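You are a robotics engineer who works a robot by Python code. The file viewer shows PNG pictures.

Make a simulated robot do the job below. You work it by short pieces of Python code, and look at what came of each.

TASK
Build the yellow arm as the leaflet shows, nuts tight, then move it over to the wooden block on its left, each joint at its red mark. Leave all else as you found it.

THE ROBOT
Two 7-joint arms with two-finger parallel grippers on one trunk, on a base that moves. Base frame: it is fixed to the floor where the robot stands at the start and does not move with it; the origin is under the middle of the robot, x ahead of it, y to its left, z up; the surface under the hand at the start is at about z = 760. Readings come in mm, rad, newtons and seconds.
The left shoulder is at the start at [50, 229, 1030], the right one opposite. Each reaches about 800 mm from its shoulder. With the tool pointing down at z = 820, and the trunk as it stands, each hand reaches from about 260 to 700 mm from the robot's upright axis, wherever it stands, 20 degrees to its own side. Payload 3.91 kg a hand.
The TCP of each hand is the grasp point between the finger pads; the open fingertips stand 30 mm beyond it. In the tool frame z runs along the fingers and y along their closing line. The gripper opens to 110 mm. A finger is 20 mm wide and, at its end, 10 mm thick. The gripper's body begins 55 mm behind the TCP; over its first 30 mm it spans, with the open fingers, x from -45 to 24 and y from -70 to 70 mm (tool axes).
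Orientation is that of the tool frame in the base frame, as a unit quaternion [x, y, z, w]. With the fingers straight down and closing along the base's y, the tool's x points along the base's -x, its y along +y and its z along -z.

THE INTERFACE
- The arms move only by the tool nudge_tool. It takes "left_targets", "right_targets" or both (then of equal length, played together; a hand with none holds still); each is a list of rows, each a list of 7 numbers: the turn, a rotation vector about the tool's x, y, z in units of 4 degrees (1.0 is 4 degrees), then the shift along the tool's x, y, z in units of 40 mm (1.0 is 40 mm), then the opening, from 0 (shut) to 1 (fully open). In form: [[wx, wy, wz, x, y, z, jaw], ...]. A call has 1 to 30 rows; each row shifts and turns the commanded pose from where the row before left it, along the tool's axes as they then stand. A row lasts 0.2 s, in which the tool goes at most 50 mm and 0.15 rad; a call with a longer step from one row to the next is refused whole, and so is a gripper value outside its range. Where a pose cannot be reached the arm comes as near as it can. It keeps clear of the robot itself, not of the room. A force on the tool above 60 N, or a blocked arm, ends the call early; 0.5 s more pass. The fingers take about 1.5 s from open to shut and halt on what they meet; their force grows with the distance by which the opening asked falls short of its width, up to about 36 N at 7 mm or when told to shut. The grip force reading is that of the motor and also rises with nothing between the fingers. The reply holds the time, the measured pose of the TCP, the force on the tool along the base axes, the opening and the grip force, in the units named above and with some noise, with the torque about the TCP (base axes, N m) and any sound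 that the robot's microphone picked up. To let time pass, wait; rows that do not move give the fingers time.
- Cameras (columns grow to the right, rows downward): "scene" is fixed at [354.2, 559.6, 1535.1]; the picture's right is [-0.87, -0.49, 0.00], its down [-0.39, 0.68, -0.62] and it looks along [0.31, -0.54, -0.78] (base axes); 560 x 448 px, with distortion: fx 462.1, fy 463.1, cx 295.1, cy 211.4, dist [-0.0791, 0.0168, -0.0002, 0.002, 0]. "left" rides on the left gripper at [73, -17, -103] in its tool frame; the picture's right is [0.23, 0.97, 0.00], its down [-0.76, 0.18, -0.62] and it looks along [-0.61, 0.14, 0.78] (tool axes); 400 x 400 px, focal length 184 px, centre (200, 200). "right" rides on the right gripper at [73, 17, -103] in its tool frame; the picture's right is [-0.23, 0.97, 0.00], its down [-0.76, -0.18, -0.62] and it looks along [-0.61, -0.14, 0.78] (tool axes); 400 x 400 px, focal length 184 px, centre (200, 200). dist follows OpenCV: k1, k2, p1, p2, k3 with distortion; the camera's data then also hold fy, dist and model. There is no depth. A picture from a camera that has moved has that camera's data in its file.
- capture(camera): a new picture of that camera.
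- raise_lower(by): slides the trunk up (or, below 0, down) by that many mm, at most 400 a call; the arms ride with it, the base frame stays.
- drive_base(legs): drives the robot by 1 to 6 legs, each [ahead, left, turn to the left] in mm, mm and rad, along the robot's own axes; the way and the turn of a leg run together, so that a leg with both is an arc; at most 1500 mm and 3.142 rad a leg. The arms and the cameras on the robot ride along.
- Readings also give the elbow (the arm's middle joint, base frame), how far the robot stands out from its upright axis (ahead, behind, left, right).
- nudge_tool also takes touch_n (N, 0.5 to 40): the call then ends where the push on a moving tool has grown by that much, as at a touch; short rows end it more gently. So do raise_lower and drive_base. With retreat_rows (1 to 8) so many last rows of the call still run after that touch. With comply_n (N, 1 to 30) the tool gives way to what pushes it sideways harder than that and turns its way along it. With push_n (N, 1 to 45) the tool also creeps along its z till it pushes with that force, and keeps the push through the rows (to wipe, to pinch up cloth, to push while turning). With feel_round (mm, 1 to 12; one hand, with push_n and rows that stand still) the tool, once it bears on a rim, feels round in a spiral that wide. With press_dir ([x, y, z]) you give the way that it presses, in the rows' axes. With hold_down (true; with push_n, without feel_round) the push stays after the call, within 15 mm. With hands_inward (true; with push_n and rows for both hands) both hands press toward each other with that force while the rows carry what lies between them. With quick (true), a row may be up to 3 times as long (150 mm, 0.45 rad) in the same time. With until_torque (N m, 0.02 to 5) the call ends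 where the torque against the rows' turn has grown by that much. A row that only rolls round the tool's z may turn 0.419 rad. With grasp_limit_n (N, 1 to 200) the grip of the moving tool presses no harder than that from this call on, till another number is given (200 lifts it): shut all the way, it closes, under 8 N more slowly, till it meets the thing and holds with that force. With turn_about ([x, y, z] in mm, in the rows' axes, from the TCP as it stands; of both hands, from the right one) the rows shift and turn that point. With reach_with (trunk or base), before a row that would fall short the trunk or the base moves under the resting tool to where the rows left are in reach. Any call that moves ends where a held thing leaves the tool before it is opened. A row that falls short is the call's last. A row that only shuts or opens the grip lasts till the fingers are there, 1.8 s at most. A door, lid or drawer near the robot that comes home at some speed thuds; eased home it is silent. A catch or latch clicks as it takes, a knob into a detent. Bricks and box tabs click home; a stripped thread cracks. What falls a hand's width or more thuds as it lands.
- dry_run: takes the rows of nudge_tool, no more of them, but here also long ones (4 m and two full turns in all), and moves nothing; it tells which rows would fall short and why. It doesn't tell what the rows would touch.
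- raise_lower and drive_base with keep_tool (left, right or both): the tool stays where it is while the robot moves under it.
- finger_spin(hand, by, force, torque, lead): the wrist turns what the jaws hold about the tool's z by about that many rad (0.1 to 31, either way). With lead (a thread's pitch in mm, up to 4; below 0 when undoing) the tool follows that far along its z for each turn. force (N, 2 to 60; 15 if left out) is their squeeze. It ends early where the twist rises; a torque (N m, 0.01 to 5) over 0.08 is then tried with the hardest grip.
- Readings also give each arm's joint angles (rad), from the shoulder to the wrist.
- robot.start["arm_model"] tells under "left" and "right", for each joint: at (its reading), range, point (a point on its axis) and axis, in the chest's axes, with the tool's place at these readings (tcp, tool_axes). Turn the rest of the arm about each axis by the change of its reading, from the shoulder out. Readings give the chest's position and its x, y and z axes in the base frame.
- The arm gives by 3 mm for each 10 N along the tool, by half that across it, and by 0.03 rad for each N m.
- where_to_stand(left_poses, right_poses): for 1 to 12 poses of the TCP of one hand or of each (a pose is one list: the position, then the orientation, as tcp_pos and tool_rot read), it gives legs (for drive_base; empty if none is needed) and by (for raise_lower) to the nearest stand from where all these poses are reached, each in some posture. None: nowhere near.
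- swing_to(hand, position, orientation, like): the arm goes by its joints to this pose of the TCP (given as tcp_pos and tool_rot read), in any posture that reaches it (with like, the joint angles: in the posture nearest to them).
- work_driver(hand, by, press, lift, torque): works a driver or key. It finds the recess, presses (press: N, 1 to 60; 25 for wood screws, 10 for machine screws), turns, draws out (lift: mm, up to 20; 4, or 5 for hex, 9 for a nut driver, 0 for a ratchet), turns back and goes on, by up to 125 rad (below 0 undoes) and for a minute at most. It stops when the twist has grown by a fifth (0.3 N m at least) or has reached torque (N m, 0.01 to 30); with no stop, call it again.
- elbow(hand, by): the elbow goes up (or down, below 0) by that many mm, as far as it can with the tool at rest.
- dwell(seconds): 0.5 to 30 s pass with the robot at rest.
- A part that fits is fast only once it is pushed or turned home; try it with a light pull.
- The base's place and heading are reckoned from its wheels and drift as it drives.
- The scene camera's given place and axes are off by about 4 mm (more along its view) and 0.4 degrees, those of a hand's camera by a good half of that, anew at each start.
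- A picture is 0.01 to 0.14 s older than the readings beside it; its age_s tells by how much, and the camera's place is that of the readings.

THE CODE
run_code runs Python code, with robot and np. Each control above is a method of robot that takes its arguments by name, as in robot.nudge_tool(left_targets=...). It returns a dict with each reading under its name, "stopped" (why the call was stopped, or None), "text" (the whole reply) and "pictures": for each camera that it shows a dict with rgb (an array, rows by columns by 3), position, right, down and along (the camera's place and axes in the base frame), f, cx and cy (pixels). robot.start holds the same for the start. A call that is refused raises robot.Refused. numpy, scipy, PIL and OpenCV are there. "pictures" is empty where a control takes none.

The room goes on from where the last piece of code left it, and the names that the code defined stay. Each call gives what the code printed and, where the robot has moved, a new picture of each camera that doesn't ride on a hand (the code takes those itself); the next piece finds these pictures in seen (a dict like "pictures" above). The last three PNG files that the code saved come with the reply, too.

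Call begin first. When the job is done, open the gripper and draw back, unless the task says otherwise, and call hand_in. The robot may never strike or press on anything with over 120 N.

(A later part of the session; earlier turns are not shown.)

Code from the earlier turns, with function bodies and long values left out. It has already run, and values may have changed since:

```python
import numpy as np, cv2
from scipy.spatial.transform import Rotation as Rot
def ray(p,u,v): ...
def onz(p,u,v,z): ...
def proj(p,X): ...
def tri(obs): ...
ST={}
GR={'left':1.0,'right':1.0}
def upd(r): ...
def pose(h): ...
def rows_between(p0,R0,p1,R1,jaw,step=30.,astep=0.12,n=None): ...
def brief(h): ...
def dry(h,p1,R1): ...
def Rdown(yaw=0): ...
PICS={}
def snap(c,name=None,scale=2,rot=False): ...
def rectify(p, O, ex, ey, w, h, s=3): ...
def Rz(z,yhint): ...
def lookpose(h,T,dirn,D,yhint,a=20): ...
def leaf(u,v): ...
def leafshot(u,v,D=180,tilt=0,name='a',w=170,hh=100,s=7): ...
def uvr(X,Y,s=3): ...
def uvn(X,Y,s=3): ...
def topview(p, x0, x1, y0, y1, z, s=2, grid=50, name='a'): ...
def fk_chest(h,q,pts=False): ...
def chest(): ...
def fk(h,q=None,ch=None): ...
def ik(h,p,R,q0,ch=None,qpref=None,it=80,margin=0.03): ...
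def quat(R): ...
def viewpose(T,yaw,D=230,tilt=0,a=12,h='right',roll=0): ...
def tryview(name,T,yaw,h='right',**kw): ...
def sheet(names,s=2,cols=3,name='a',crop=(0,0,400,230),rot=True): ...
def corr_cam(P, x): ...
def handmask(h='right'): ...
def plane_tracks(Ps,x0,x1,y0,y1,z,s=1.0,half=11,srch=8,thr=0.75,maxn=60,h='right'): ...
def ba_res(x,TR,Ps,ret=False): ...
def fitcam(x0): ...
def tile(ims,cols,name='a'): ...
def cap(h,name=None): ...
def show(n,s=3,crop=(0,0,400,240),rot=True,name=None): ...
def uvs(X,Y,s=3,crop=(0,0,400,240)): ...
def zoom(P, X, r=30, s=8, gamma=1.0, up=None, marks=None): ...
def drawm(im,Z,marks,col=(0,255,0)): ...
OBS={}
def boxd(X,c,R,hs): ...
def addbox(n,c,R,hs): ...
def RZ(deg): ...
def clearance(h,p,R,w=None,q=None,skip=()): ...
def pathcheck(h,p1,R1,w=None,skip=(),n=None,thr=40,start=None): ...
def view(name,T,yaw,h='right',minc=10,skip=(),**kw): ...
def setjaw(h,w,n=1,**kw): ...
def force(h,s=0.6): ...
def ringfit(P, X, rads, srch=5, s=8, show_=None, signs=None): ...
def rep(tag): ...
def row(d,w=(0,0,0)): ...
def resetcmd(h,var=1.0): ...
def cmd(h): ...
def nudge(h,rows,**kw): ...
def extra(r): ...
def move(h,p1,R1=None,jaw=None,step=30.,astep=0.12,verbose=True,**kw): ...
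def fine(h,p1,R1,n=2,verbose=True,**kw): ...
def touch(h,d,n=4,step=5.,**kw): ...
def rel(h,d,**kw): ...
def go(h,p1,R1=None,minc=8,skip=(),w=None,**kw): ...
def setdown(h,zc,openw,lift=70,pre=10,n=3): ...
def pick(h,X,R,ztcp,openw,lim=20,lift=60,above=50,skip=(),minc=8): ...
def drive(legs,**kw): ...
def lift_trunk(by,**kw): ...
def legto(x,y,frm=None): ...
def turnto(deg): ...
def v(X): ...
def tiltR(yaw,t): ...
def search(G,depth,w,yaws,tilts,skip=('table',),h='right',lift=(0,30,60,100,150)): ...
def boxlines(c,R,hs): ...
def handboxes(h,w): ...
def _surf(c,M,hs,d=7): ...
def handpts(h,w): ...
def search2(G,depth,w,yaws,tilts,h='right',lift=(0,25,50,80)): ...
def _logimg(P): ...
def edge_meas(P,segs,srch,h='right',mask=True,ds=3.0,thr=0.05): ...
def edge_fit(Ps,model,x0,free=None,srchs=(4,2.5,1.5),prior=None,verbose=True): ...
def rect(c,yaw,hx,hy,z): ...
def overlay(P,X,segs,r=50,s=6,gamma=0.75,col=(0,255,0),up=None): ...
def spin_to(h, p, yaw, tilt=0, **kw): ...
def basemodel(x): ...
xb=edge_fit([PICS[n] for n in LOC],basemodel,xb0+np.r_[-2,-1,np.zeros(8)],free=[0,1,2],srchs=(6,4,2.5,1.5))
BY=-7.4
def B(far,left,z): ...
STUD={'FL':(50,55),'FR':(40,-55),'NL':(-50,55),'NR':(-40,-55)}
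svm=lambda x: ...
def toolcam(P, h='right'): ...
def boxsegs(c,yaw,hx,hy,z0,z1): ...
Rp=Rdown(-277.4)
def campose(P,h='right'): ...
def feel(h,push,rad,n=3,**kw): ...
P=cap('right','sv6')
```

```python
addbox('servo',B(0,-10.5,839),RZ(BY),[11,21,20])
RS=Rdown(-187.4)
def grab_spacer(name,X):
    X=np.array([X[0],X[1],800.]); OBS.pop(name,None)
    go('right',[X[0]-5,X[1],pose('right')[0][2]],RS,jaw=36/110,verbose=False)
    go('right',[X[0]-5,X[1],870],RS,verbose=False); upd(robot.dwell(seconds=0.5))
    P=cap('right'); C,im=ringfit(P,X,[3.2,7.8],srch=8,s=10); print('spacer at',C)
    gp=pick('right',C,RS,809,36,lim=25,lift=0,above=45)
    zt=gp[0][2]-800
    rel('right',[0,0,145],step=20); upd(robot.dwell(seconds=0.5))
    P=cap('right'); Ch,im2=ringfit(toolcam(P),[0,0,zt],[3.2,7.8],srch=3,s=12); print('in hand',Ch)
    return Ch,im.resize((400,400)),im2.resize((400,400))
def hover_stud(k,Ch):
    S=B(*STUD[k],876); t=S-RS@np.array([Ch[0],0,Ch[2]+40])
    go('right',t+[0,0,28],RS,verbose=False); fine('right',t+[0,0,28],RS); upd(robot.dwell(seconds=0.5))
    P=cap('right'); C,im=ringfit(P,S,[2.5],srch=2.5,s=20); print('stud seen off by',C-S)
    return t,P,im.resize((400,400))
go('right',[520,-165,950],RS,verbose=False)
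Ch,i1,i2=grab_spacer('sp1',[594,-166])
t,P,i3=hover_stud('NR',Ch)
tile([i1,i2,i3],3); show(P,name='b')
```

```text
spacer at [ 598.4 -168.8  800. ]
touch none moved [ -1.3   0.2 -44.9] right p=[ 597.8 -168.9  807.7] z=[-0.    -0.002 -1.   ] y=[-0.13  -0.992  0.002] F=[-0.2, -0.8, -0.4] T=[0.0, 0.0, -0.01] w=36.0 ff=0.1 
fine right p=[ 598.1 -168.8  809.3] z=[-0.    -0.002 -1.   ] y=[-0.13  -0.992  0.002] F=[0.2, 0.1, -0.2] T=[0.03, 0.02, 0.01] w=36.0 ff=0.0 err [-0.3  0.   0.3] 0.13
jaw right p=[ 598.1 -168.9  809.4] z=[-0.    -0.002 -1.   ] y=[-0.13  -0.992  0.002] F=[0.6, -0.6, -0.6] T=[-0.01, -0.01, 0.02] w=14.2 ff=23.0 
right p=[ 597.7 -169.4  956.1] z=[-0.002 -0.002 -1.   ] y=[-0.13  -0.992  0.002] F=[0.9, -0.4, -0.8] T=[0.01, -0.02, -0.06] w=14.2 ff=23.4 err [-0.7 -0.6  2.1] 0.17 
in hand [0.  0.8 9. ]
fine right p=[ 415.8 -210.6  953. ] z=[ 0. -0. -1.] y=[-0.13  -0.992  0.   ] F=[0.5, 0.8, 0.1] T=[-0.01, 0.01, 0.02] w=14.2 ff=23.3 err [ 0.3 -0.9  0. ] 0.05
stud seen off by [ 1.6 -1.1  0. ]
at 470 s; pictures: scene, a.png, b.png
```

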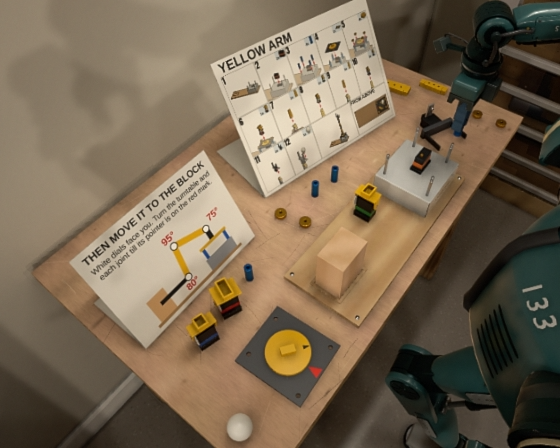

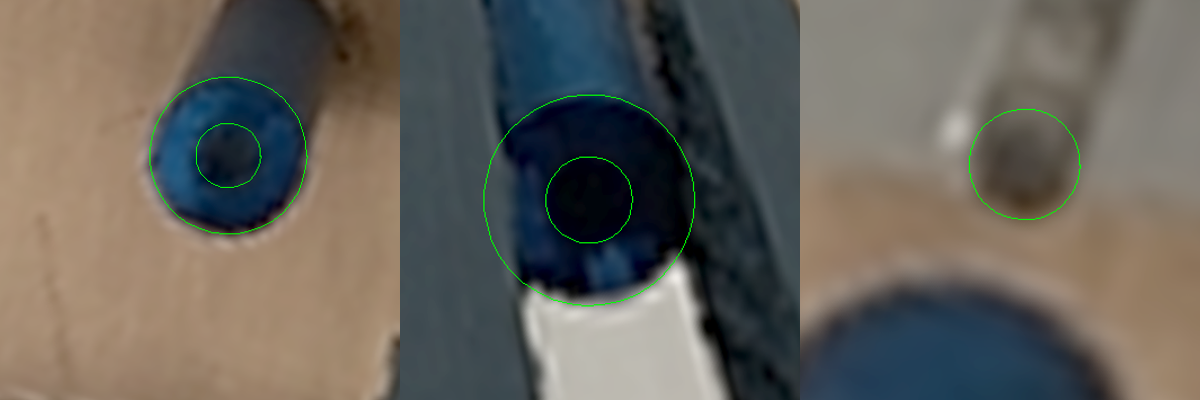

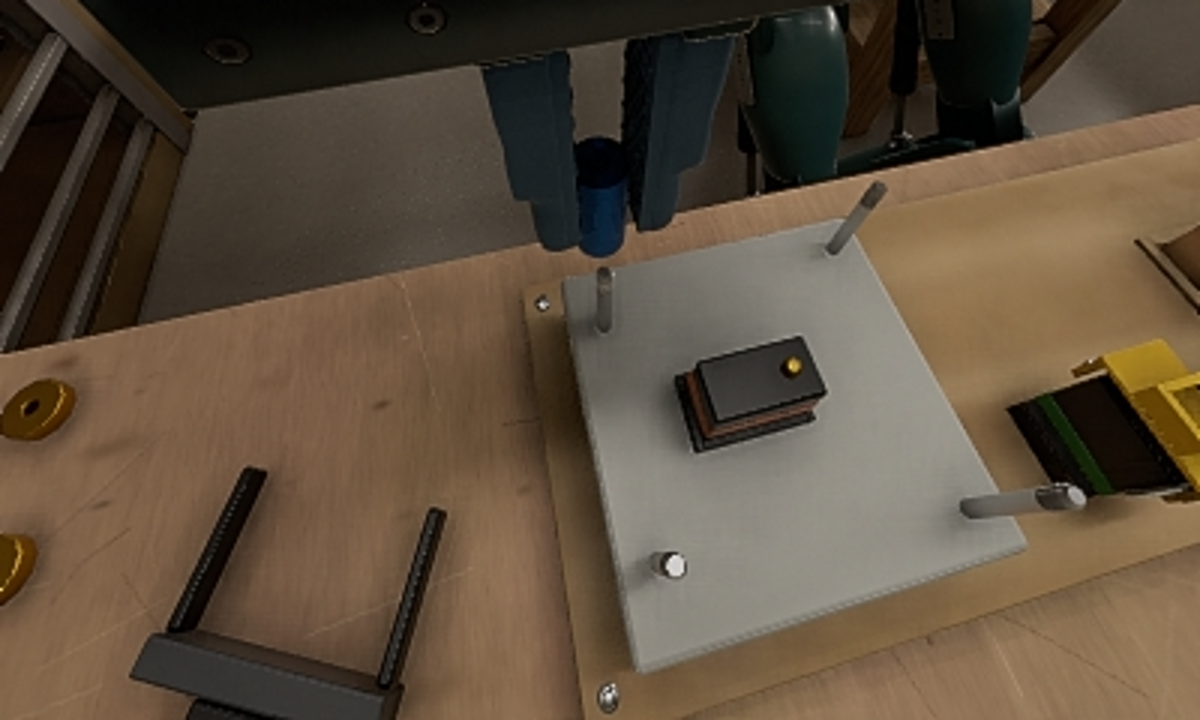

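```python
def thread_spacer(t):
    go('right',t+[0,0,5],RS,step=10,verbose=False); fine('right',t+[0,0,5],RS,verbose=False)
    r=touch('right',[0,0,-14],n=2.5,step=1.0)
    if r['stopped']:
        r=feel('right',6,3)
    z=pose('right')[0][2]; print('bottom at',z-49)
    if z-49>872: raise RuntimeError('not on')
    if z-49>828:
        r=touch('right',[0,0,-(z-49-825)],n=5,step=3)
        if r['stopped']: raise RuntimeError('jam')
    r=touch('right',[0,0,-10],n=5,step=1)
    print('bottom at',pose('right')[0][2]-49)
thread_spacer(t+[0.5,-0.4,0])
```

```text
touch stopped in row 5 (right hand): the force on the tool changed moved [ 0.5  0.4 -3.3] right p=[ 416.4 -211.1  927.2] z=[-0.    -0.002 -1.   ] y=[-0.13  -0.992  0.002] F=[0.6, -0.1, -0.8] T=[0.0, -0.03, -0.02] w=14.2 ff=23.2 
feel stopped in row 3 (right hand): it sank and bears again, or is held from two sides; the commanded pose is now the measured one moved [  1.2   1.4 -54.9] right p=[ 417.6 -209.7  872.3] z=[-0.014  0.005 -1.   ] y=[-0.128 -0.992 -0.003] F=[-0.2, 0.1, 0.3] T=[0.0, -0.02, 0.01] w=14.2 ff=23.2 the right tool went since the first touch: [1.1, -0.2, -42.9]
bottom at 823.3
touch stopped in row 3 (right hand): the force on the tool changed moved [0.1 0.  0. ] right p=[ 417.7 -209.7  872.3] z=[-0.016  0.007 -1.   ] y=[-0.128 -0.992 -0.005] F=[1.1, 0.5, 0.9] T=[-0.01, 0.01, -0.01] w=14.2 ff=22.8 
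bottom at 823.3
at 483 s; pictures: scene
```

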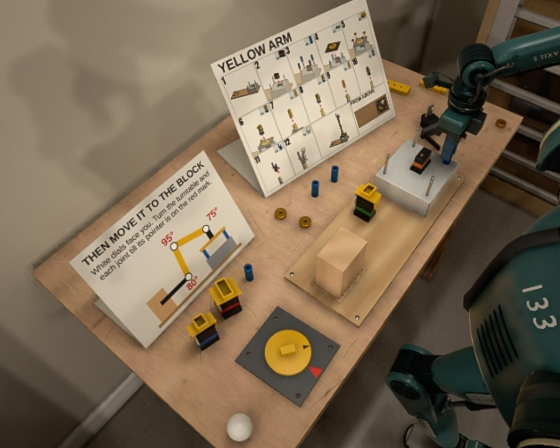

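```python
setjaw('right',32); rel('right',[0,0,85],step=20)
addbox('studNR',B(*STUD['NR'],848),RZ(BY),[8,8,29])
P=cap('right'); show(P,name='b')
Ch,i1,i2=grab_spacer('sp3',[624,-97])
t,P,i3=hover_stud('FR',Ch)
tile([i1,i2,i3],3)
```

```text
jaw right p=[ 417.6 -209.7  872.3] z=[-0.016  0.007 -1.   ] y=[-0.128 -0.992 -0.005] F=[0.3, -0.2, 0.5] T=[-0.01, 0.01, 0.02] w=32.4 ff=0.0 
right p=[ 416.9 -210.2  956.2] z=[-0.014  0.005 -1.   ] y=[-0.128 -0.992 -0.003] F=[0.0, -0.9, 0.5] T=[0.01, -0.04, 0.01] w=32.4 ff=0.0 err [-0.8 -0.5 -1.1] 0.0 
spacer at [625.7 -96.1 800. ]
touch none moved [  0.2   1.4 -47.9] right p=[626.9 -96.  806.1] z=[-0.    -0.004 -1.   ] y=[-0.13  -0.992  0.004] F=[0.1, -0.4, 0.2] T=[0.0, 0.02, 0.0] w=36.1 ff=0.1 
fine right p=[626.2 -95.7 808.5] z=[-0.    -0.004 -1.   ] y=[-0.13  -0.992  0.004] F=[-0.5, 0.2, 0.3] T=[0.0, 0.02, -0.01] w=36.1 ff=0.1 err [ 0.5  0.4 -0.5] 0.24
jaw right p=[626.2 -96.2 808.9] z=[-0.    -0.004 -1.   ] y=[-0.13  -0.992  0.004] F=[-0.5, -0.3, 0.2] T=[0.0, -0.01, 0.02] w=14.9 ff=23.4 
right p=[625.2 -96.8 953.6] z=[-0.    -0.004 -1.   ] y=[-0.13  -0.992  0.004] F=[-0.5, -0.3, 0.1] T=[-0.01, 0.0, -0.01] w=14.9 ff=23.4 err [-0.5 -0.7 -0.4] 0.24 
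in hand [0.1 0.7 9. ]
fine right p=[ 494.  -220.9  954.3] z=[ 0.002  0.004 -1.   ] y=[-0.13  -0.992 -0.004] F=[-0.2, 0.1, -0.6] T=[-0.02, 0.02, 0.04] w=14.9 ff=23.2 err [-0.8 -0.9  1.3] 0.26
stud seen off by [ 1.  -1.3  0. ]
at 500 s; pictures: scene, b.png, a.png
```

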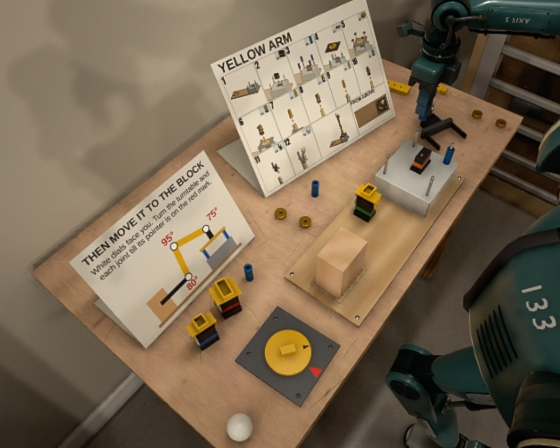

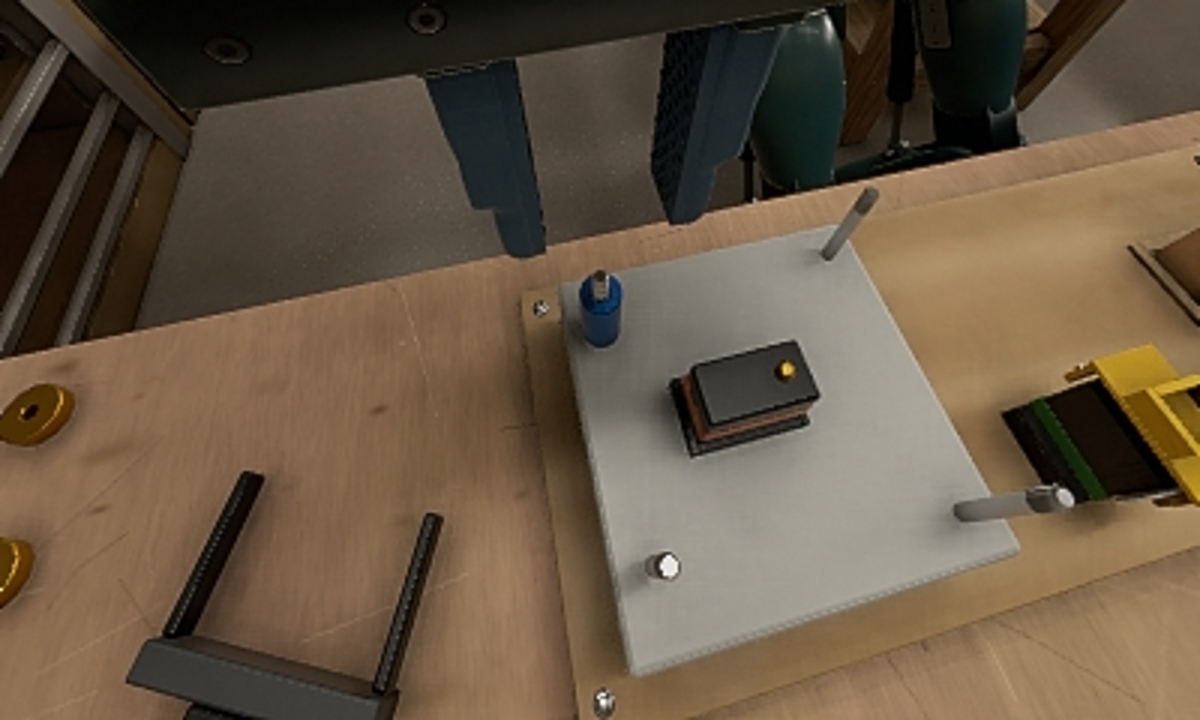

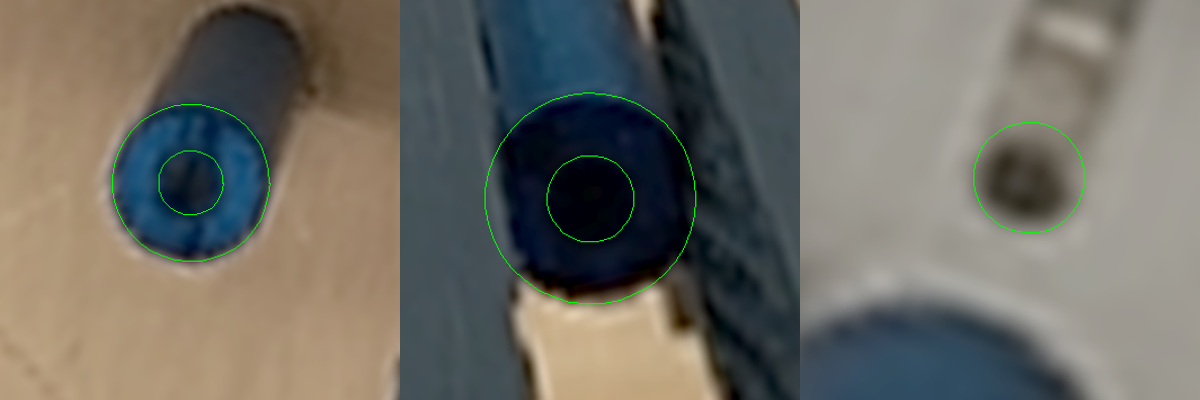

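```python
thread_spacer(t+[1.2,-0.4,0])
setjaw('right',32); rel('right',[0,0,85],step=20)
addbox('studFR',B(*STUD['FR'],848),RZ(BY),[8,8,29])
Ch,i1,i2=grab_spacer('sp4',[645,-36])
t,P,i3=hover_stud('NL',Ch)
tile([i1,i2,i3],3); show(P,name='b')
```

```text
touch stopped in row 5 (right hand): the force on the tool changed moved [ 0.5 -0.2 -4.8] right p=[ 495.9 -219.9  925.3] z=[ 0.002  0.004 -1.   ] y=[-0.13  -0.992 -0.004] F=[0.1, 0.9, 0.7] T=[0.02, 0.01, -0.01] w=14.9 ff=23.6 
feel stopped in row 3 (right hand): it sank and bears again, or is held from two sides; the commanded pose is now the measured one moved [  2.2  -2.1 -54.4] right p=[ 498.1 -222.   870.9] z=[ 0.     0.004 -1.   ] y=[-0.132 -0.991 -0.004] F=[0.0, 0.9, 0.6] T=[-0.02, 0.0, 0.01] w=14.9 ff=23.0 the right tool went since the first touch: [2.4, -0.8, -56.0]
bottom at 821.9
touch stopped in row 4 (right hand): the force on the tool changed moved [0.1 0.  0. ] right p=[ 498.2 -222.   870.9] z=[ 0.     0.004 -1.   ] y=[-0.132 -0.991 -0.004] F=[-0.4, 0.0, 0.9] T=[0.03, 0.02, 0.04] w=14.9 ff=23.3 
bottom at 821.9
jaw right p=[ 498.5 -222.2  871.5] z=[ 0.     0.004 -1.   ] y=[-0.132 -0.991 -0.004] F=[0.0, -1.2, -0.1] T=[-0.01, 0.0, 0.01] w=31.8 ff=0.0 
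right p=[ 497.8 -221.8  955.4] z=[ 0.002  0.006 -1.   ] y=[-0.132 -0.991 -0.006] F=[0.4, -0.3, -0.7] T=[0.04, 0.02, 0.02] w=31.8 ff=0.1 err [-0.4  0.2 -0.5] 0.16 
spacer at [643.3 -37.  800. ]
touch none moved [  1.8  -2.8 -44.6] right p=[645.2 -39.1 809.2] z=[-0.002  0.    -1.   ] y=[-0.128 -0.992  0.   ] F=[0.0, 0.1, -0.2] T=[0.04, 0.04, 0.01] w=36.1 ff=0.1 
fine right p=[645.9 -37.7 809.3] z=[-0.002  0.    -1.   ] y=[-0.128 -0.992  0.   ] F=[-0.2, 0.5, 0.6] T=[-0.04, 0.02, 0.01] w=36.1 ff=0.2 err [ 2.6 -0.7  0.3] 0.13
jaw right p=[645.7 -37.3 809.1] z=[ 0.002 -0.004 -1.   ] y=[-0.13  -0.992  0.004] F=[0.0, -0.7, -0.9] T=[0.02, -0.02, 0.0] w=14.6 ff=22.5 
right p=[643.6 -35.6 953.8] z=[ 0.002 -0.004 -1.   ] y=[-0.13  -0.992  0.004] F=[0.2, -0.4, 1.2] T=[0.01, -0.05, 0.02] w=14.6 ff=22.2 err [ 0.3  1.4 -0.2] 0.26 
in hand [-1.3  0.8  9. ]
fine right p=[ 420.5 -100.3  955.1] z=[ 0.002 -0.004 -1.   ] y=[-0.13  -0.992  0.004] F=[0.3, 0.3, 0.4] T=[-0.04, 0.01, -0.02] w=14.6 ff=22.1 err [-0.6 -0.8  2.1] 0.26
stud seen off by [ 1.4 -2.   0. ]
at 529 s; pictures: scene, a.png, b.png
```

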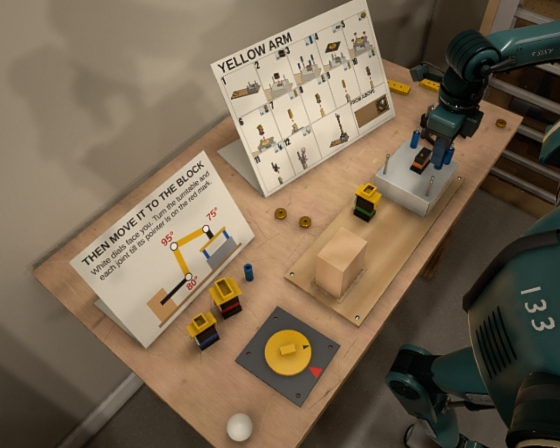

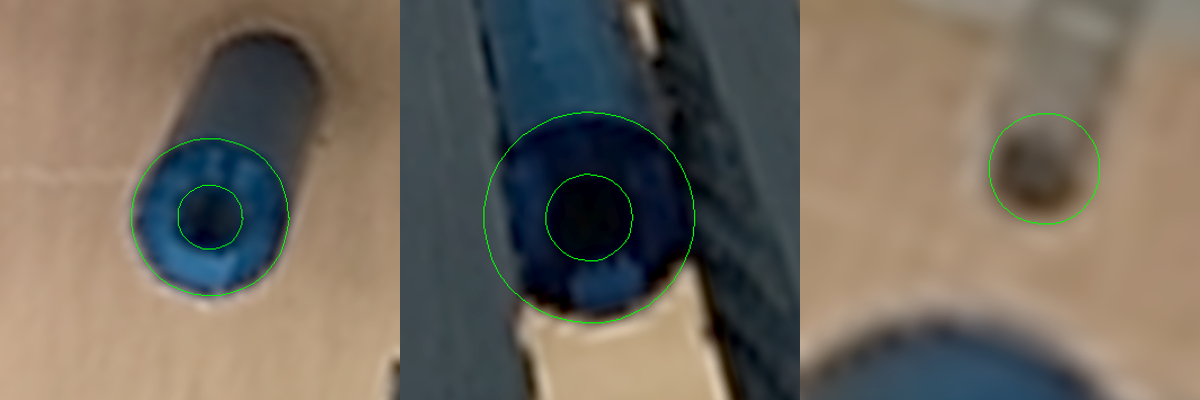

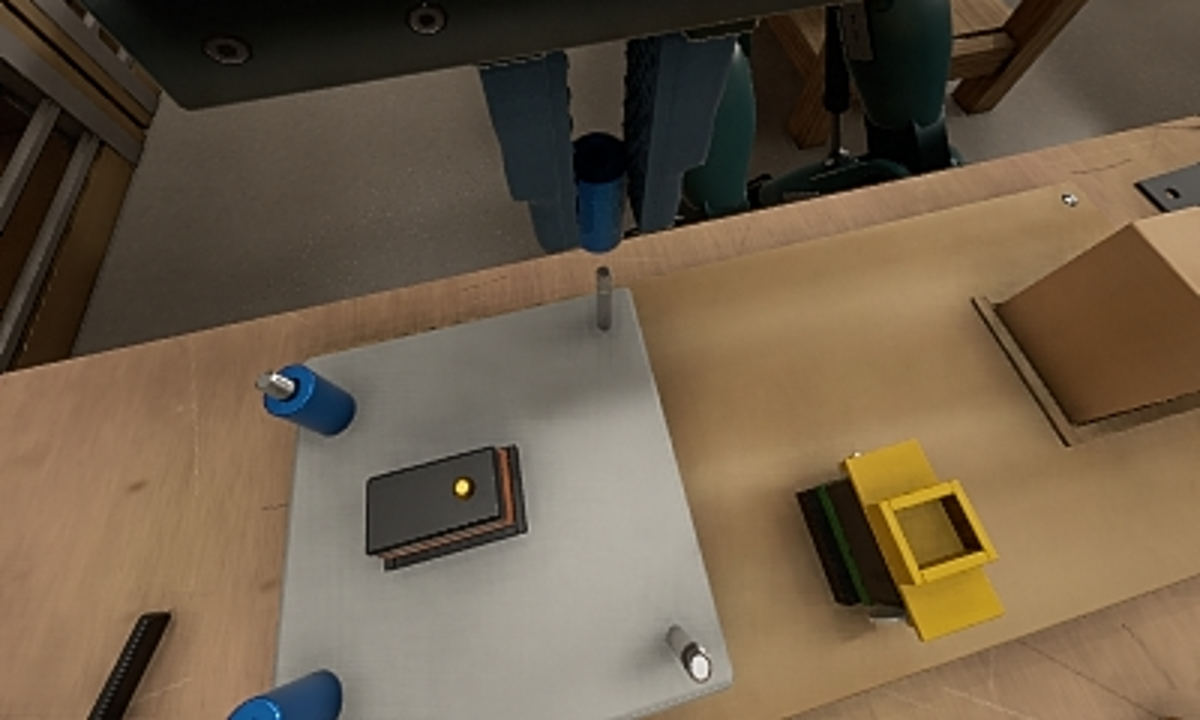

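```python
thread_spacer(t+[1.7,-1.0,0]); print('offset',pose('right')[0]-t)
setjaw('right',32); rel('right',[0,0,85],step=20)
addbox('studNL',B(*STUD['NL'],848),RZ(BY),[8,8,29])
RS0=RS; RS=Rdown(-110)
go('right',[560,0,960],RS,verbose=False)
Ch,i1,i2=grab_spacer('sp2',[651,214])
RS=RS0
go('right',[560,0,960],RS,verbose=False)
t,P,i3=hover_stud('FL',Ch)
tile([i1,i2,i3],3); show(P,name='b')
```

```text
touch none moved [ -1.1   0.9 -16.1] right p=[422.5 -99.5 915. ] z=[-0.001 -0.008 -1.   ] y=[-0.13  -0.992  0.008] F=[0.2, -0.8, -0.3] T=[-0.04, -0.01, -0.01] w=14.6 ff=22.3 
bottom at 866.0
touch stopped in row 2 (right hand): the force on the tool changed moved [ 0.  -0.9 -1.6] right p=[ 422.5 -100.4  913.4] z=[-0.002 -0.004 -1.   ] y=[-0.128 -0.992  0.004] F=[-1.4, 1.3, 1.3] T=[0.0, 0.04, 0.03] w=14.6 ff=22.0 
Traceback (most recent call last):
  File "code82", line 2, in <module>
    thread_spacer(t+[1.7,-1.0,0]); print('offset',pose('right')[0]-t)
    ~~~~~~~~~~~~~^^^^^^^^^^^^^^^^
  File "code79", line 11, in thread_spacer
    if r['stopped']: raise RuntimeError('jam')
                     ^^^^^^^^^^^^^^^^^^^^^^^^^
RuntimeError: jam
at 534 s; pictures: scene
```

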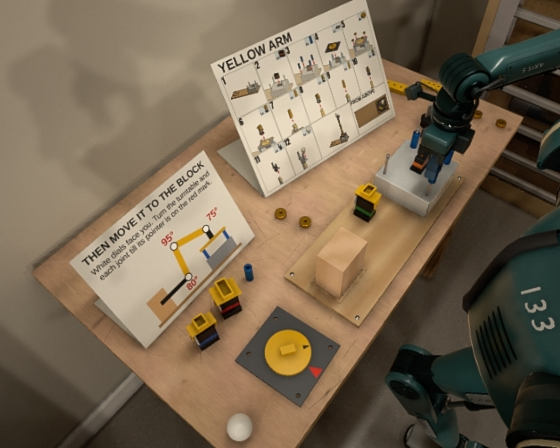

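```python
r=feel('right',6,2)
print('bottom',pose('right')[0][2]-49,'offset',pose('right')[0]-t)
assert pose('right')[0][2]-49<826
setjaw('right',32); rel('right',[0,0,85],step=20)
addbox('studNL',B(*STUD['NL'],848),RZ(BY),[8,8,29])
RS0=RS; RS=Rdown(-110)
go('right',[560,0,960],RS,verbose=False)
Ch,i1,i2=grab_spacer('sp2',[651,214])
RS=RS0
go('right',[560,0,960],RS,verbose=False)
t,P,i3=hover_stud('FL',Ch)
tile([i1,i2,i3],3); show(P,name='b')
```

```text
feel stopped in row 3 (right hand): it sank and bears again, or is held from two sides; the commanded pose is now the measured one moved [  1.4  -0.1 -41.2] right p=[ 423.9 -100.5  872.2] z=[-0.004  0.    -1.   ] y=[-0.128 -0.992  0.   ] F=[0.4, -0.7, 0.8] T=[0.01, -0.01, -0.03] w=14.6 ff=22.2 the right tool went since the first touch: [0.2, 0.0, -43.0]
bottom 823.2 offset [  2.811  -1.014 -52.8  ]
jaw right p=[ 423.9 -100.5  872.2] z=[-0.004  0.    -1.   ] y=[-0.128 -0.992  0.   ] F=[0.8, -0.7, -0.5] T=[-0.01, 0.03, -0.01] w=31.6 ff=0.1 
right p=[423.8 -99.3 955.5] z=[-0.002  0.    -1.   ] y=[-0.128 -0.992  0.   ] F=[0.2, 0.8, -0.2] T=[-0.02, 0.0, 0.01] w=31.6 ff=0.0 err [-0.1  1.2 -1.7] 0.11 
spacer at [652.1 212.  800. ]
Traceback (most recent call last):
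  File "code83", line 9, in <module>
    Ch,i1,i2=grab_spacer('sp2',[651,214])
             ~~~~~~~~~~~^^^^^^^^^^^^^^^^^
  File "code78", line 9, in grab_spacer
    gp=pick('right',C,RS,809,36,lim=25,lift=0,above=45)
RuntimeError: too close {'leaf2': (25, 'finger', np.float64(1.0)), 'red': (28, 'body', np.float64(1.0)), 'strut2': (-4, 'body', np.float64(1.0))}
at 550 s; pictures: scene
```

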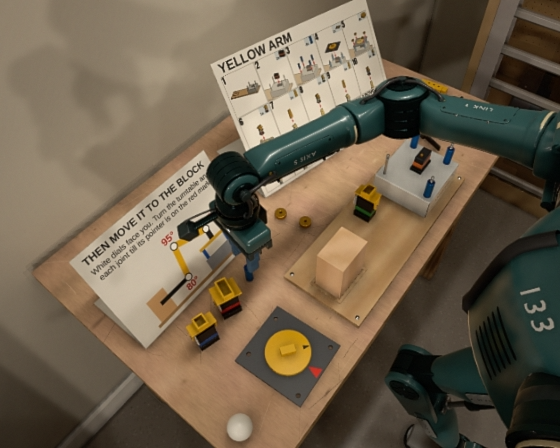

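```python
del OBS['strut2']
Ch,i1,i2=grab_spacer('sp2',[652,212])
RS=RS0
go('right',[560,0,960],RS,verbose=False)
t,P,i3=hover_stud('FL',Ch)
tile([i1,i2,i3],3)
go('right',t+[2.2,-1,5],RS,step=10,verbose=False); fine('right',t+[2.2,-1,5],RS,verbose=False)
r=touch('right',[0,0,-25],n=2.5,step=1.0)
r=feel('right',6,3)
print('bottom',pose('right')[0][2]-49,'offset',pose('right')[0]-t)
```

```text
spacer at [652.9 211.3 800. ]
touch none moved [ -0.8   0.5 -45.8] right p=[653.1 211.5 808.3] z=[-0.003 -0.002 -1.   ] y=[ 0.94  -0.341 -0.002] F=[-0.2, 0.2, 0.0] T=[-0.02, 0.02, 0.0] w=36.0 ff=0.0 
fine right p=[653.1 211.5 808.3] z=[-0.003 -0.002 -1.   ] y=[ 0.94  -0.341 -0.002] F=[-0.2, 0.2, 0.0] T=[-0.02, 0.02, 0.0] w=36.0 ff=0.0 err [ 0.2  0.2 -0.7] 0.23
jaw right p=[654.  211.6 808.3] z=[-0.002 -0.004 -1.   ] y=[ 0.94  -0.341 -0.001] F=[0.5, -0.3, -0.2] T=[0.01, -0.01, 0.04] w=14.4 ff=21.0 
right p=[652.9 212.2 955. ] z=[-0.002 -0.004 -1.   ] y=[ 0.94  -0.341 -0.001] F=[-0.4, -0.3, 0.1] T=[0.02, 0.02, 0.02] w=14.4 ff=21.2 err [-0.   0.9  1.1] 0.2 
in hand [1.6   0.6   8.878]
fine right p=[ 518.  -111.8  952.9] z=[ 0.002 -0.    -1.   ] y=[-0.124 -0.992 -0.   ] F=[0.0, 0.2, 0.1] T=[-0.02, 0.02, 0.01] w=14.4 ff=21.2 err [0.6 0.2 0. ] 0.31
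stud seen off by [ 1.5 -1.7  0. ]
touch stopped in row 11 (right hand): the force on the tool change moved [  1.6   0.4 -10.4] right p=[ 520.1 -113.2  920.2] z=[ 0. -0. -1.] y=[-0.134 -0.991  0.   ] F=[0.7, 0.8, -1.0] T=[0.03, 0.0, -0.01] w=14.4 ff=21.3 
feel stopped in row 3 (right hand): it sank and bears again, or is held from two sides; the commanded pose is now the measured one moved [ -1.7  -0.6 -50.1] right p=[ 518.4 -113.8  870.1] z=[-0.007 -0.016 -1.   ] y=[-0.134 -0.991  0.016] F=[0.7, -0.1, 0.2] T=[0.02, -0.02, 0.0] w=14.3 ff=20.7 the right tool went since the first touch: [0.3, 0.8, -42.9]
bottom 821.1 offset [  1.019  -1.808 -54.778]
at 575 s; pictures: scene, a.png
```

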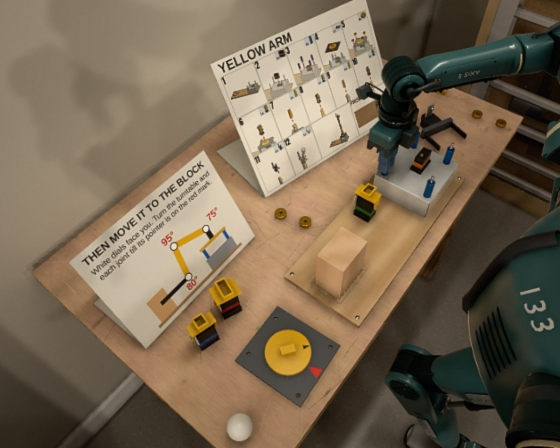

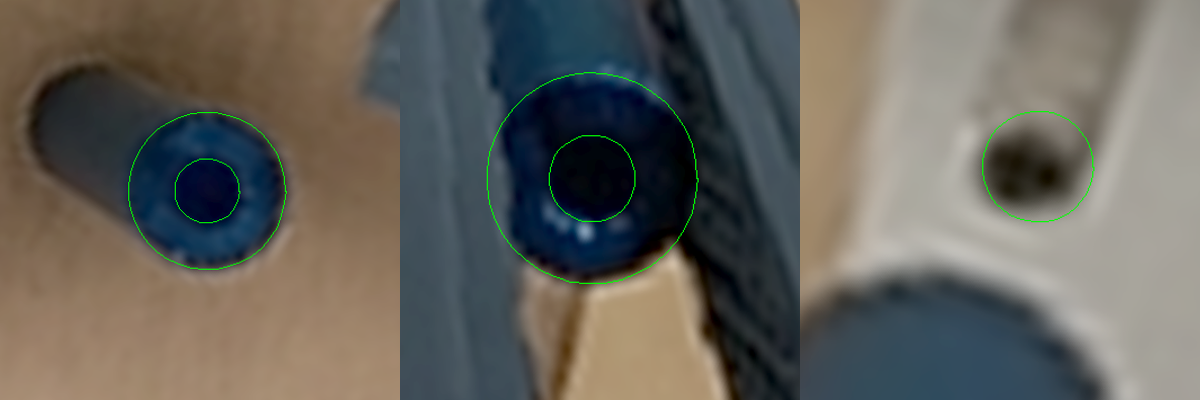

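```python
setjaw('right',32); rel('right',[0,0,85],step=20)
addbox('studFL',B(*STUD['FL'],848),RZ(BY),[8,8,29])
go('right',[520,0,970],RS,jaw=1.0,verbose=False)
go('right',[500,280,960],RS,verbose=False)
view('p1',[508,309,765],-187,D=240,a=12); print(ST['right_joint angles'])
view('p2',[508,309,765],-80,D=240,a=12); print(ST['right_joint angles'])
show('p1')
topview(PICS['p2'],420,600,215,400,765,s=6,grid=10)
```

```text
jaw right p=[ 518.4 -113.8  870.1] z=[-0.007 -0.016 -1.   ] y=[-0.134 -0.991  0.016] F=[0.0, -0.3, 0.4] T=[0.0, 0.01, 0.0] w=31.5 ff=0.0 
right p=[ 519.5 -111.6  953.7] z=[-0.007 -0.016 -1.   ] y=[-0.134 -0.991  0.016] F=[0.2, 0.0, -1.2] T=[0.03, -0.02, 0.02] w=31.5 ff=0.0 err [ 1.1  2.2 -1.4] 0.0 
p1 right p=[489.8 329.5 897.4] z=[ 0.002 -0.    -1.   ] y=[-0.126 -0.992 -0.   ] F=[0.3, 0.2, -0.2] T=[-0.01, 0.02, 0.03] w=109.8 ff=0.0
[1.421, 0.035, -1.546, 1.681, -1.721, 1.607, 1.817]
p2 right p=[493.7 283.2 898.1] z=[ 0.004  0.005 -1.   ] y=[0.985 0.17  0.005] F=[-0.7, -0.1, 0.5] T=[0.01, -0.01, 0.0] w=109.8 ff=0.1
[1.484, 0.187, -1.602, 1.817, -1.667, 1.541, -0.058]
at 587 s; pictures: scene, p1.png, a.png
```

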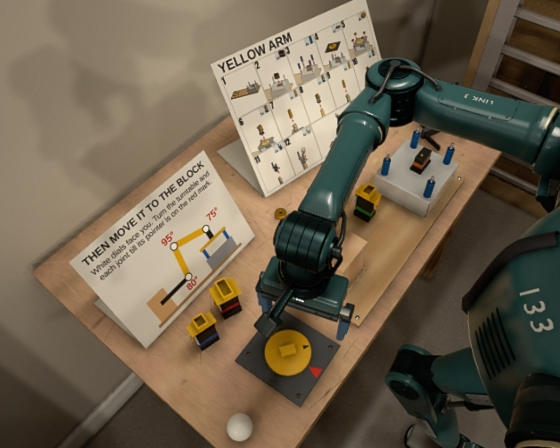

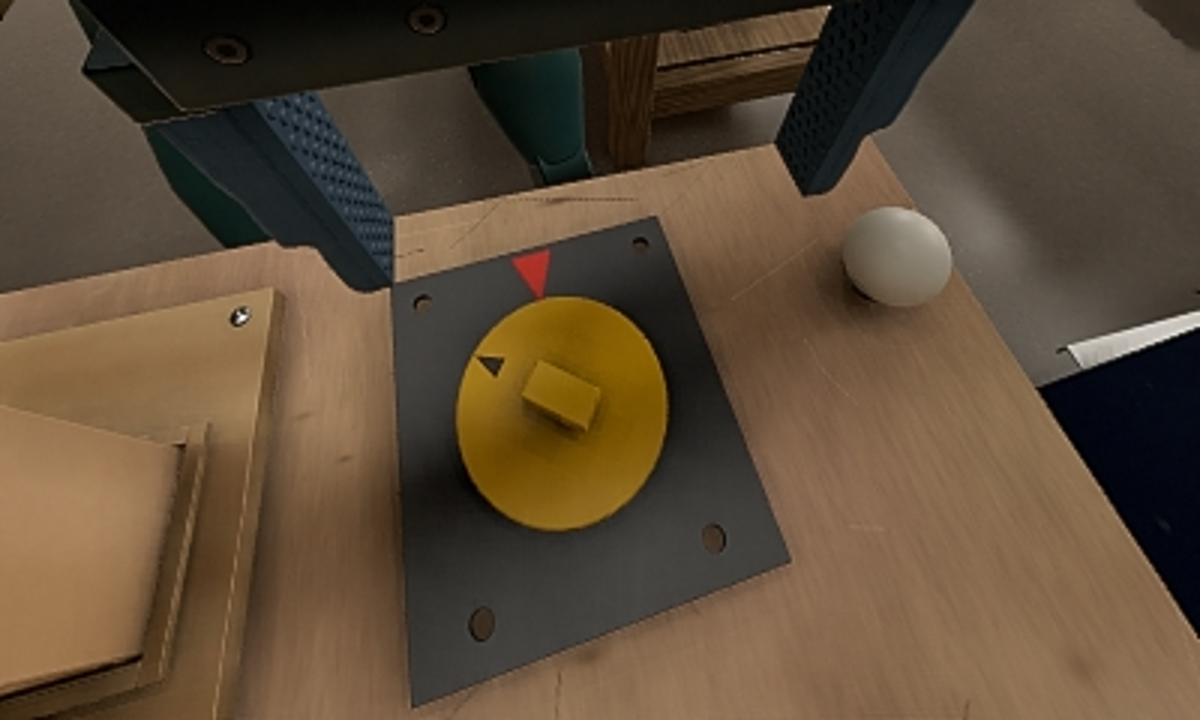

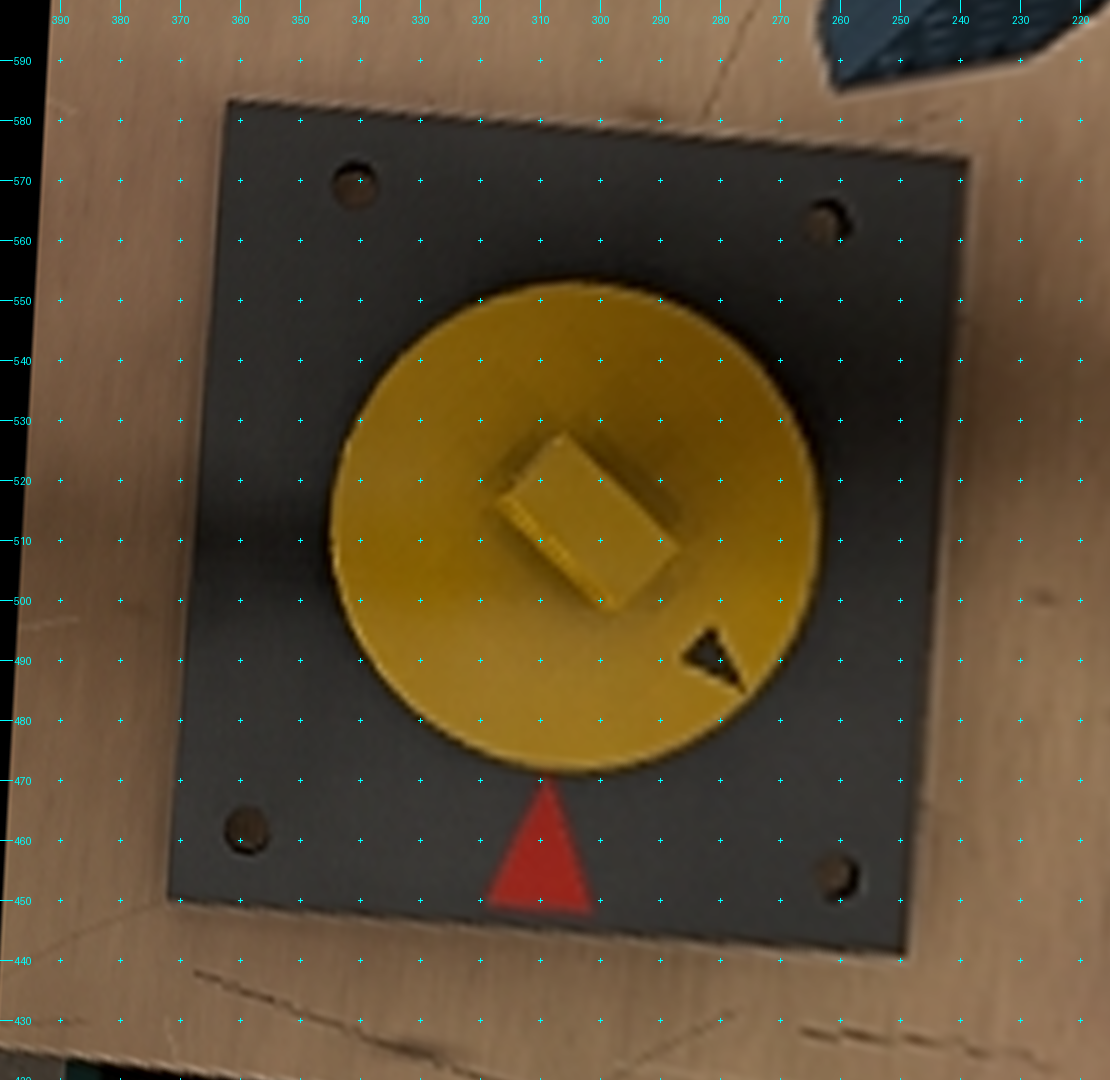

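```python
def circ(c,r,z,n=16):
    t=np.linspace(0,2*np.pi,n+1); rr=r/np.cos(np.pi/n)*(1-0.35*(np.pi/n)**2/1.0)
    P=[np.array([c[0]+rr*np.cos(a),c[1]+rr*np.sin(a),z]) for a in t]; return [(P[i],P[i+1]) for i in range(n)]
for n in('p1','p2'): PICS[n]['mask']=handmask()
pm=lambda x:rect(x[:2],x[2],x[3],x[4],x[5])
xp=edge_fit([PICS['p1'],PICS['p2']],pm,[512,305.5,-4.4,67,62,764])
for n in('p1','p2'): edge_fit([PICS[n]],pm,xp,free=[0,1,2])
xd=edge_fit([PICS['p1'],PICS['p2']],lambda x:circ(x[:2],x[2],x[3],24),[*xp[:2],40,770])
tm=lambda x:rect(x[:2],x[2],x[3],x[4],x[5])
xt=edge_fit([PICS['p1'],PICS['p2']],tm,[*xp[:2],47,13,7,782],free=[2,3,4,5],srchs=(2,1.5,1.2))
tile([overlay(PICS[n],[*xp[:2],775],tm(xt)+circ(xd[:2],xd[2],xd[3],24),r=48,s=7) for n in('p1','p2')],2)
```

```text
fit [512.09 304.58  -4.31  68.25  63.26 761.43] n 246 med 0.09
fit [512.07 304.54  -4.29  68.25  63.26 761.43] n 123 med 0.09
fit [512.13 304.62  -4.33  68.25  63.26 761.43] n 123 med 0.09
fit [512.01 304.84  40.12 768.43] n 133 med 0.1
fit [512.09 304.58  46.68  13.15   7.92 775.68] n 50 med 0.13
at 587 s; pictures: a.png
```

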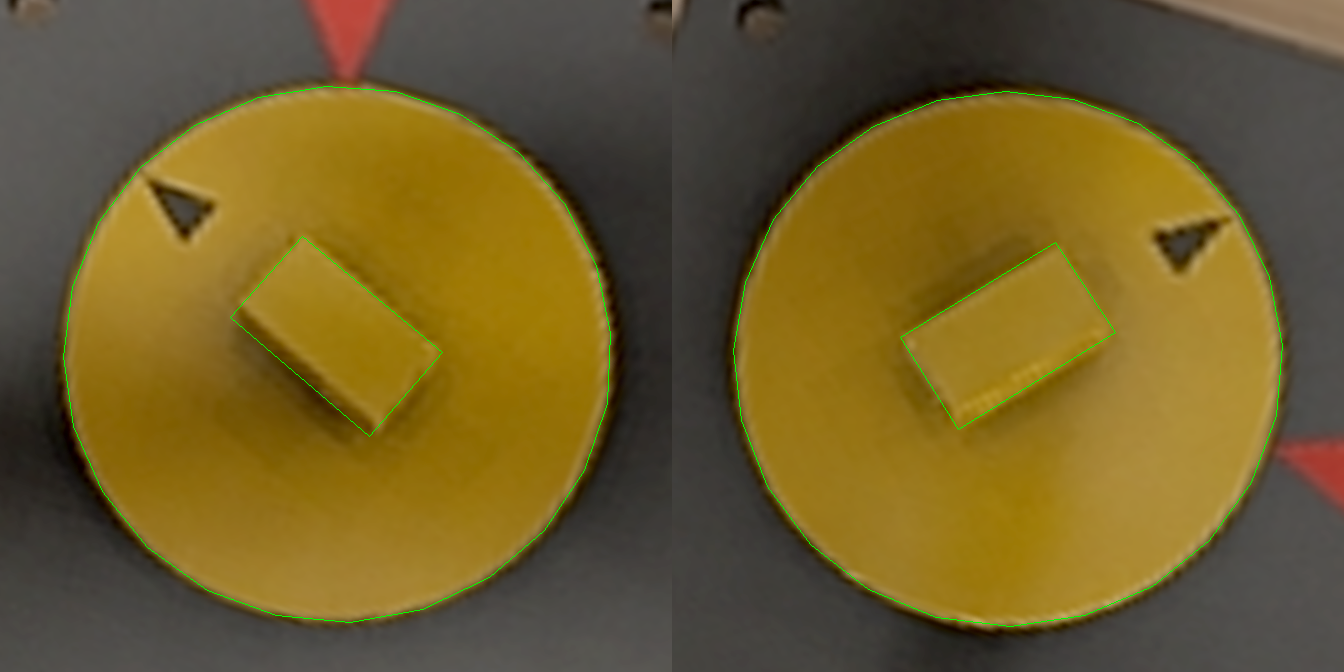

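```python
Rt=Rdown(-133.3); C=np.array([512.1,304.6,0])
go('right',C+[0,0,850],Rt,jaw=32/110); fine('right',C+[0,0,850],Rt)
go('right',C+[0,0,816],Rt,step=10,verbose=False); fine('right',C+[0,0,816],Rt)
r=touch('right',[0,0,-22],n=3,step=1.2); assert r['stopped']
zt=pose('right')[0][2]
fine('right',C+[0,0,zt+1.3],Rt)
setjaw('right',0,grasp_limit_n=200); print(force('right')); gpP=cmd('right'); print(gpP[0])
r=touch('right',[0,0,25],n=10,step=3); print(force('right',1.0))
P=cap('right','p3'); show('p3')
```

```text
right p=[511.9 303.6 850.7] z=[-0.004  0.    -1.   ] y=[ 0.727 -0.686 -0.003] F=[0.1, -0.1, 0.0] T=[-0.01, -0.01, -0.04] w=41.7 ff=0.0 err [-0.2 -1.   0.7] 0.26 
fine right p=[511.8 303.7 850.7] z=[-0.004  0.    -1.   ] y=[ 0.729 -0.685 -0.003] F=[0.1, 0.3, 0.0] T=[0.02, 0.0, 0.04] w=32.9 ff=0.0 err [-0.3 -0.9  0.7] 0.27
fine right p=[511.3 305.5 815.1] z=[-0.004  0.    -1.   ] y=[ 0.729 -0.685 -0.003] F=[0.4, -0.1, -0.1] T=[0.0, 0.05, -0.01] w=32.9 ff=0.2 err [-0.8  0.9 -0.9] 0.27
touch stopped in row 14 (right hand): the force on the tool change moved [  0.6   0.1 -12.3] right p=[511.9 305.6 802.8] z=[-0.004  0.    -1.   ] y=[ 0.729 -0.685 -0.003] F=[-0.3, 0.4, -0.6] T=[0.02, 0.01, 0.02] w=32.9 ff=0.0 
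fine right p=[511.5 304.9 804.3] z=[-0.004  0.    -1.   ] y=[ 0.729 -0.685 -0.003] F=[-0.4, 0.7, -0.4] T=[0.0, 0.02, 0.01] w=32.9 ff=0.2 err [-0.6  0.3  0.2] 0.27
jaw right p=[511.3 304.7 804.2] z=[ 0.003  0.003 -1.   ] y=[ 0.727 -0.686 -0.   ] F=[0.7, 0.1, -0.8] T=[-0.09, -0.06, -0.01] w=13.3 ff=36.0 
(array([-0.9,  0.9, -0.3]), array([-0.04, -0.07,  0.01]))
[512.1 304.6 804.1]
touch none moved [ 0.5  0.9 25.1] right p=[511.8 305.6 829.3] z=[ 0.002  0.005 -1.   ] y=[ 0.727 -0.686 -0.002] F=[-0.3, -0.3, -2.2] T=[-0.01, 0.01, -0.01] w=13.3 ff=35.8 
(array([ 1. ,  1.2, -0.6]), array([0.02, 0.01, 0.02]))
at 600 s; pictures: scene, p3.png
```

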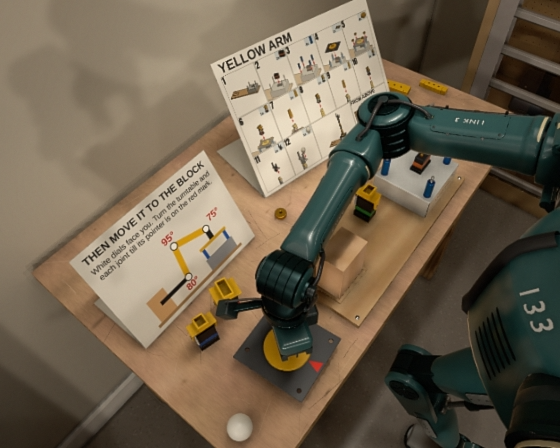

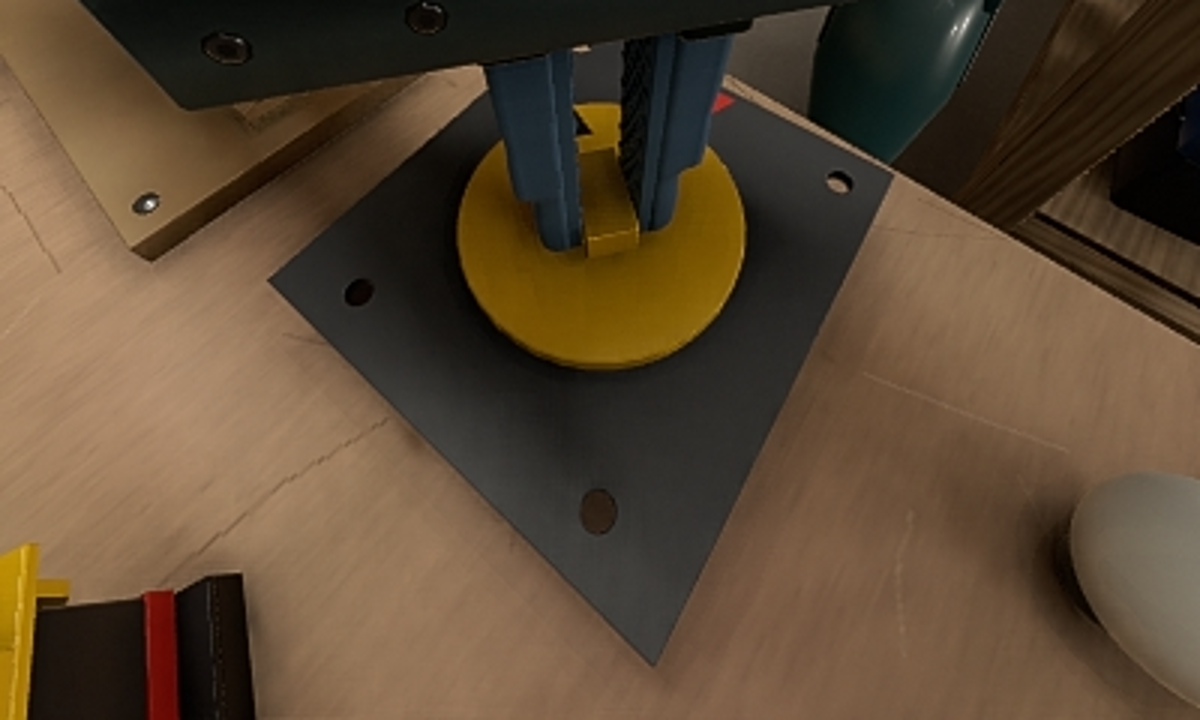

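```python
go('right',[512,290,970],Rt,step=20,verbose=False)
go('right',[500,60,970],Rdown(-180),step=20,verbose=False)
Rq=Rdown(-133.3-(175.7-82.6))
go('right',B(0,0,965),Rq,step=20); go('right',B(0,0,935)+[1.2,-0.6,0],Rq,step=10); fine('right',B(0,0,935)+[1.2,-0.6,0],Rq); upd(robot.dwell(seconds=0.5))
P=cap('right','p4'); show('p4')
Q=toolcam(P); m=np.full((400,400),255,np.uint8); m[205:]=0; m[150:,150:245]=0; Q['mask']=m
HOLES=[(55,50),(55,-50),(-55,40),(-55,-40)]
def platem(x):
    Rm=Rot.from_euler('xyz',[x[4],x[5],x[2]],degrees=True).as_matrix(); c=np.array([x[0],x[1],x[3]])
    S=rect([0,0],0,67.5,62.5,0)
    return [(c+Rm@a,c+Rm@b) for a,b in S]
Rtool=cmd('right')[1]; d=Rtool.T@RZ(BY)[:,1]; a0=np.degrees(np.arctan2(d[1],d[0])); print(a0)
xh=edge_fit([Q],platem,[0,0,a0,40,0,0],free=[0,1,2],srchs=(5,3,1.5))
xh2=edge_fit([Q],platem,xh,srchs=(2,1.5))
overlay(Q,[10,0,40],platem(xh),r=90,s=5,up=[0,0,-1]).save('a.png')
```

```text
right p=[ 464.7 -160.5  966.5] z=[ 0.    -0.004 -1.   ] y=[-0.726 -0.688  0.003] F=[0.2, -0.7, -1.0] T=[0.01, 0.04, 0.01] w=13.3 ff=35.7 err [ 2.4 -0.2  1.5] 0.28 
right p=[ 464.2 -160.   934.3] z=[-0.001 -0.006 -1.   ] y=[-0.724 -0.689  0.005] F=[-0.8, -0.1, -1.9] T=[0.01, -0.02, 0.01] w=13.3 ff=35.5 err [ 0.7  0.9 -0.7] 0.36 
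fine right p=[ 464.2 -162.   935. ] z=[-0.002 -0.004 -1.   ] y=[-0.723 -0.691  0.004] F=[1.1, 0.5, -1.4] T=[-0.02, 0.01, 0.02] w=13.3 ff=36.6 err [ 0.7 -1.1  0. ] 0.27
-129.0
fit [   1.17    0.61 -130.3    40.      0.      0.  ] n 91 med 0.08
fit [   1.17    0.63 -130.3    39.65   -0.05    0.14] n 94 med 0.03
at 610 s; pictures: scene, p4.png, a.png
```

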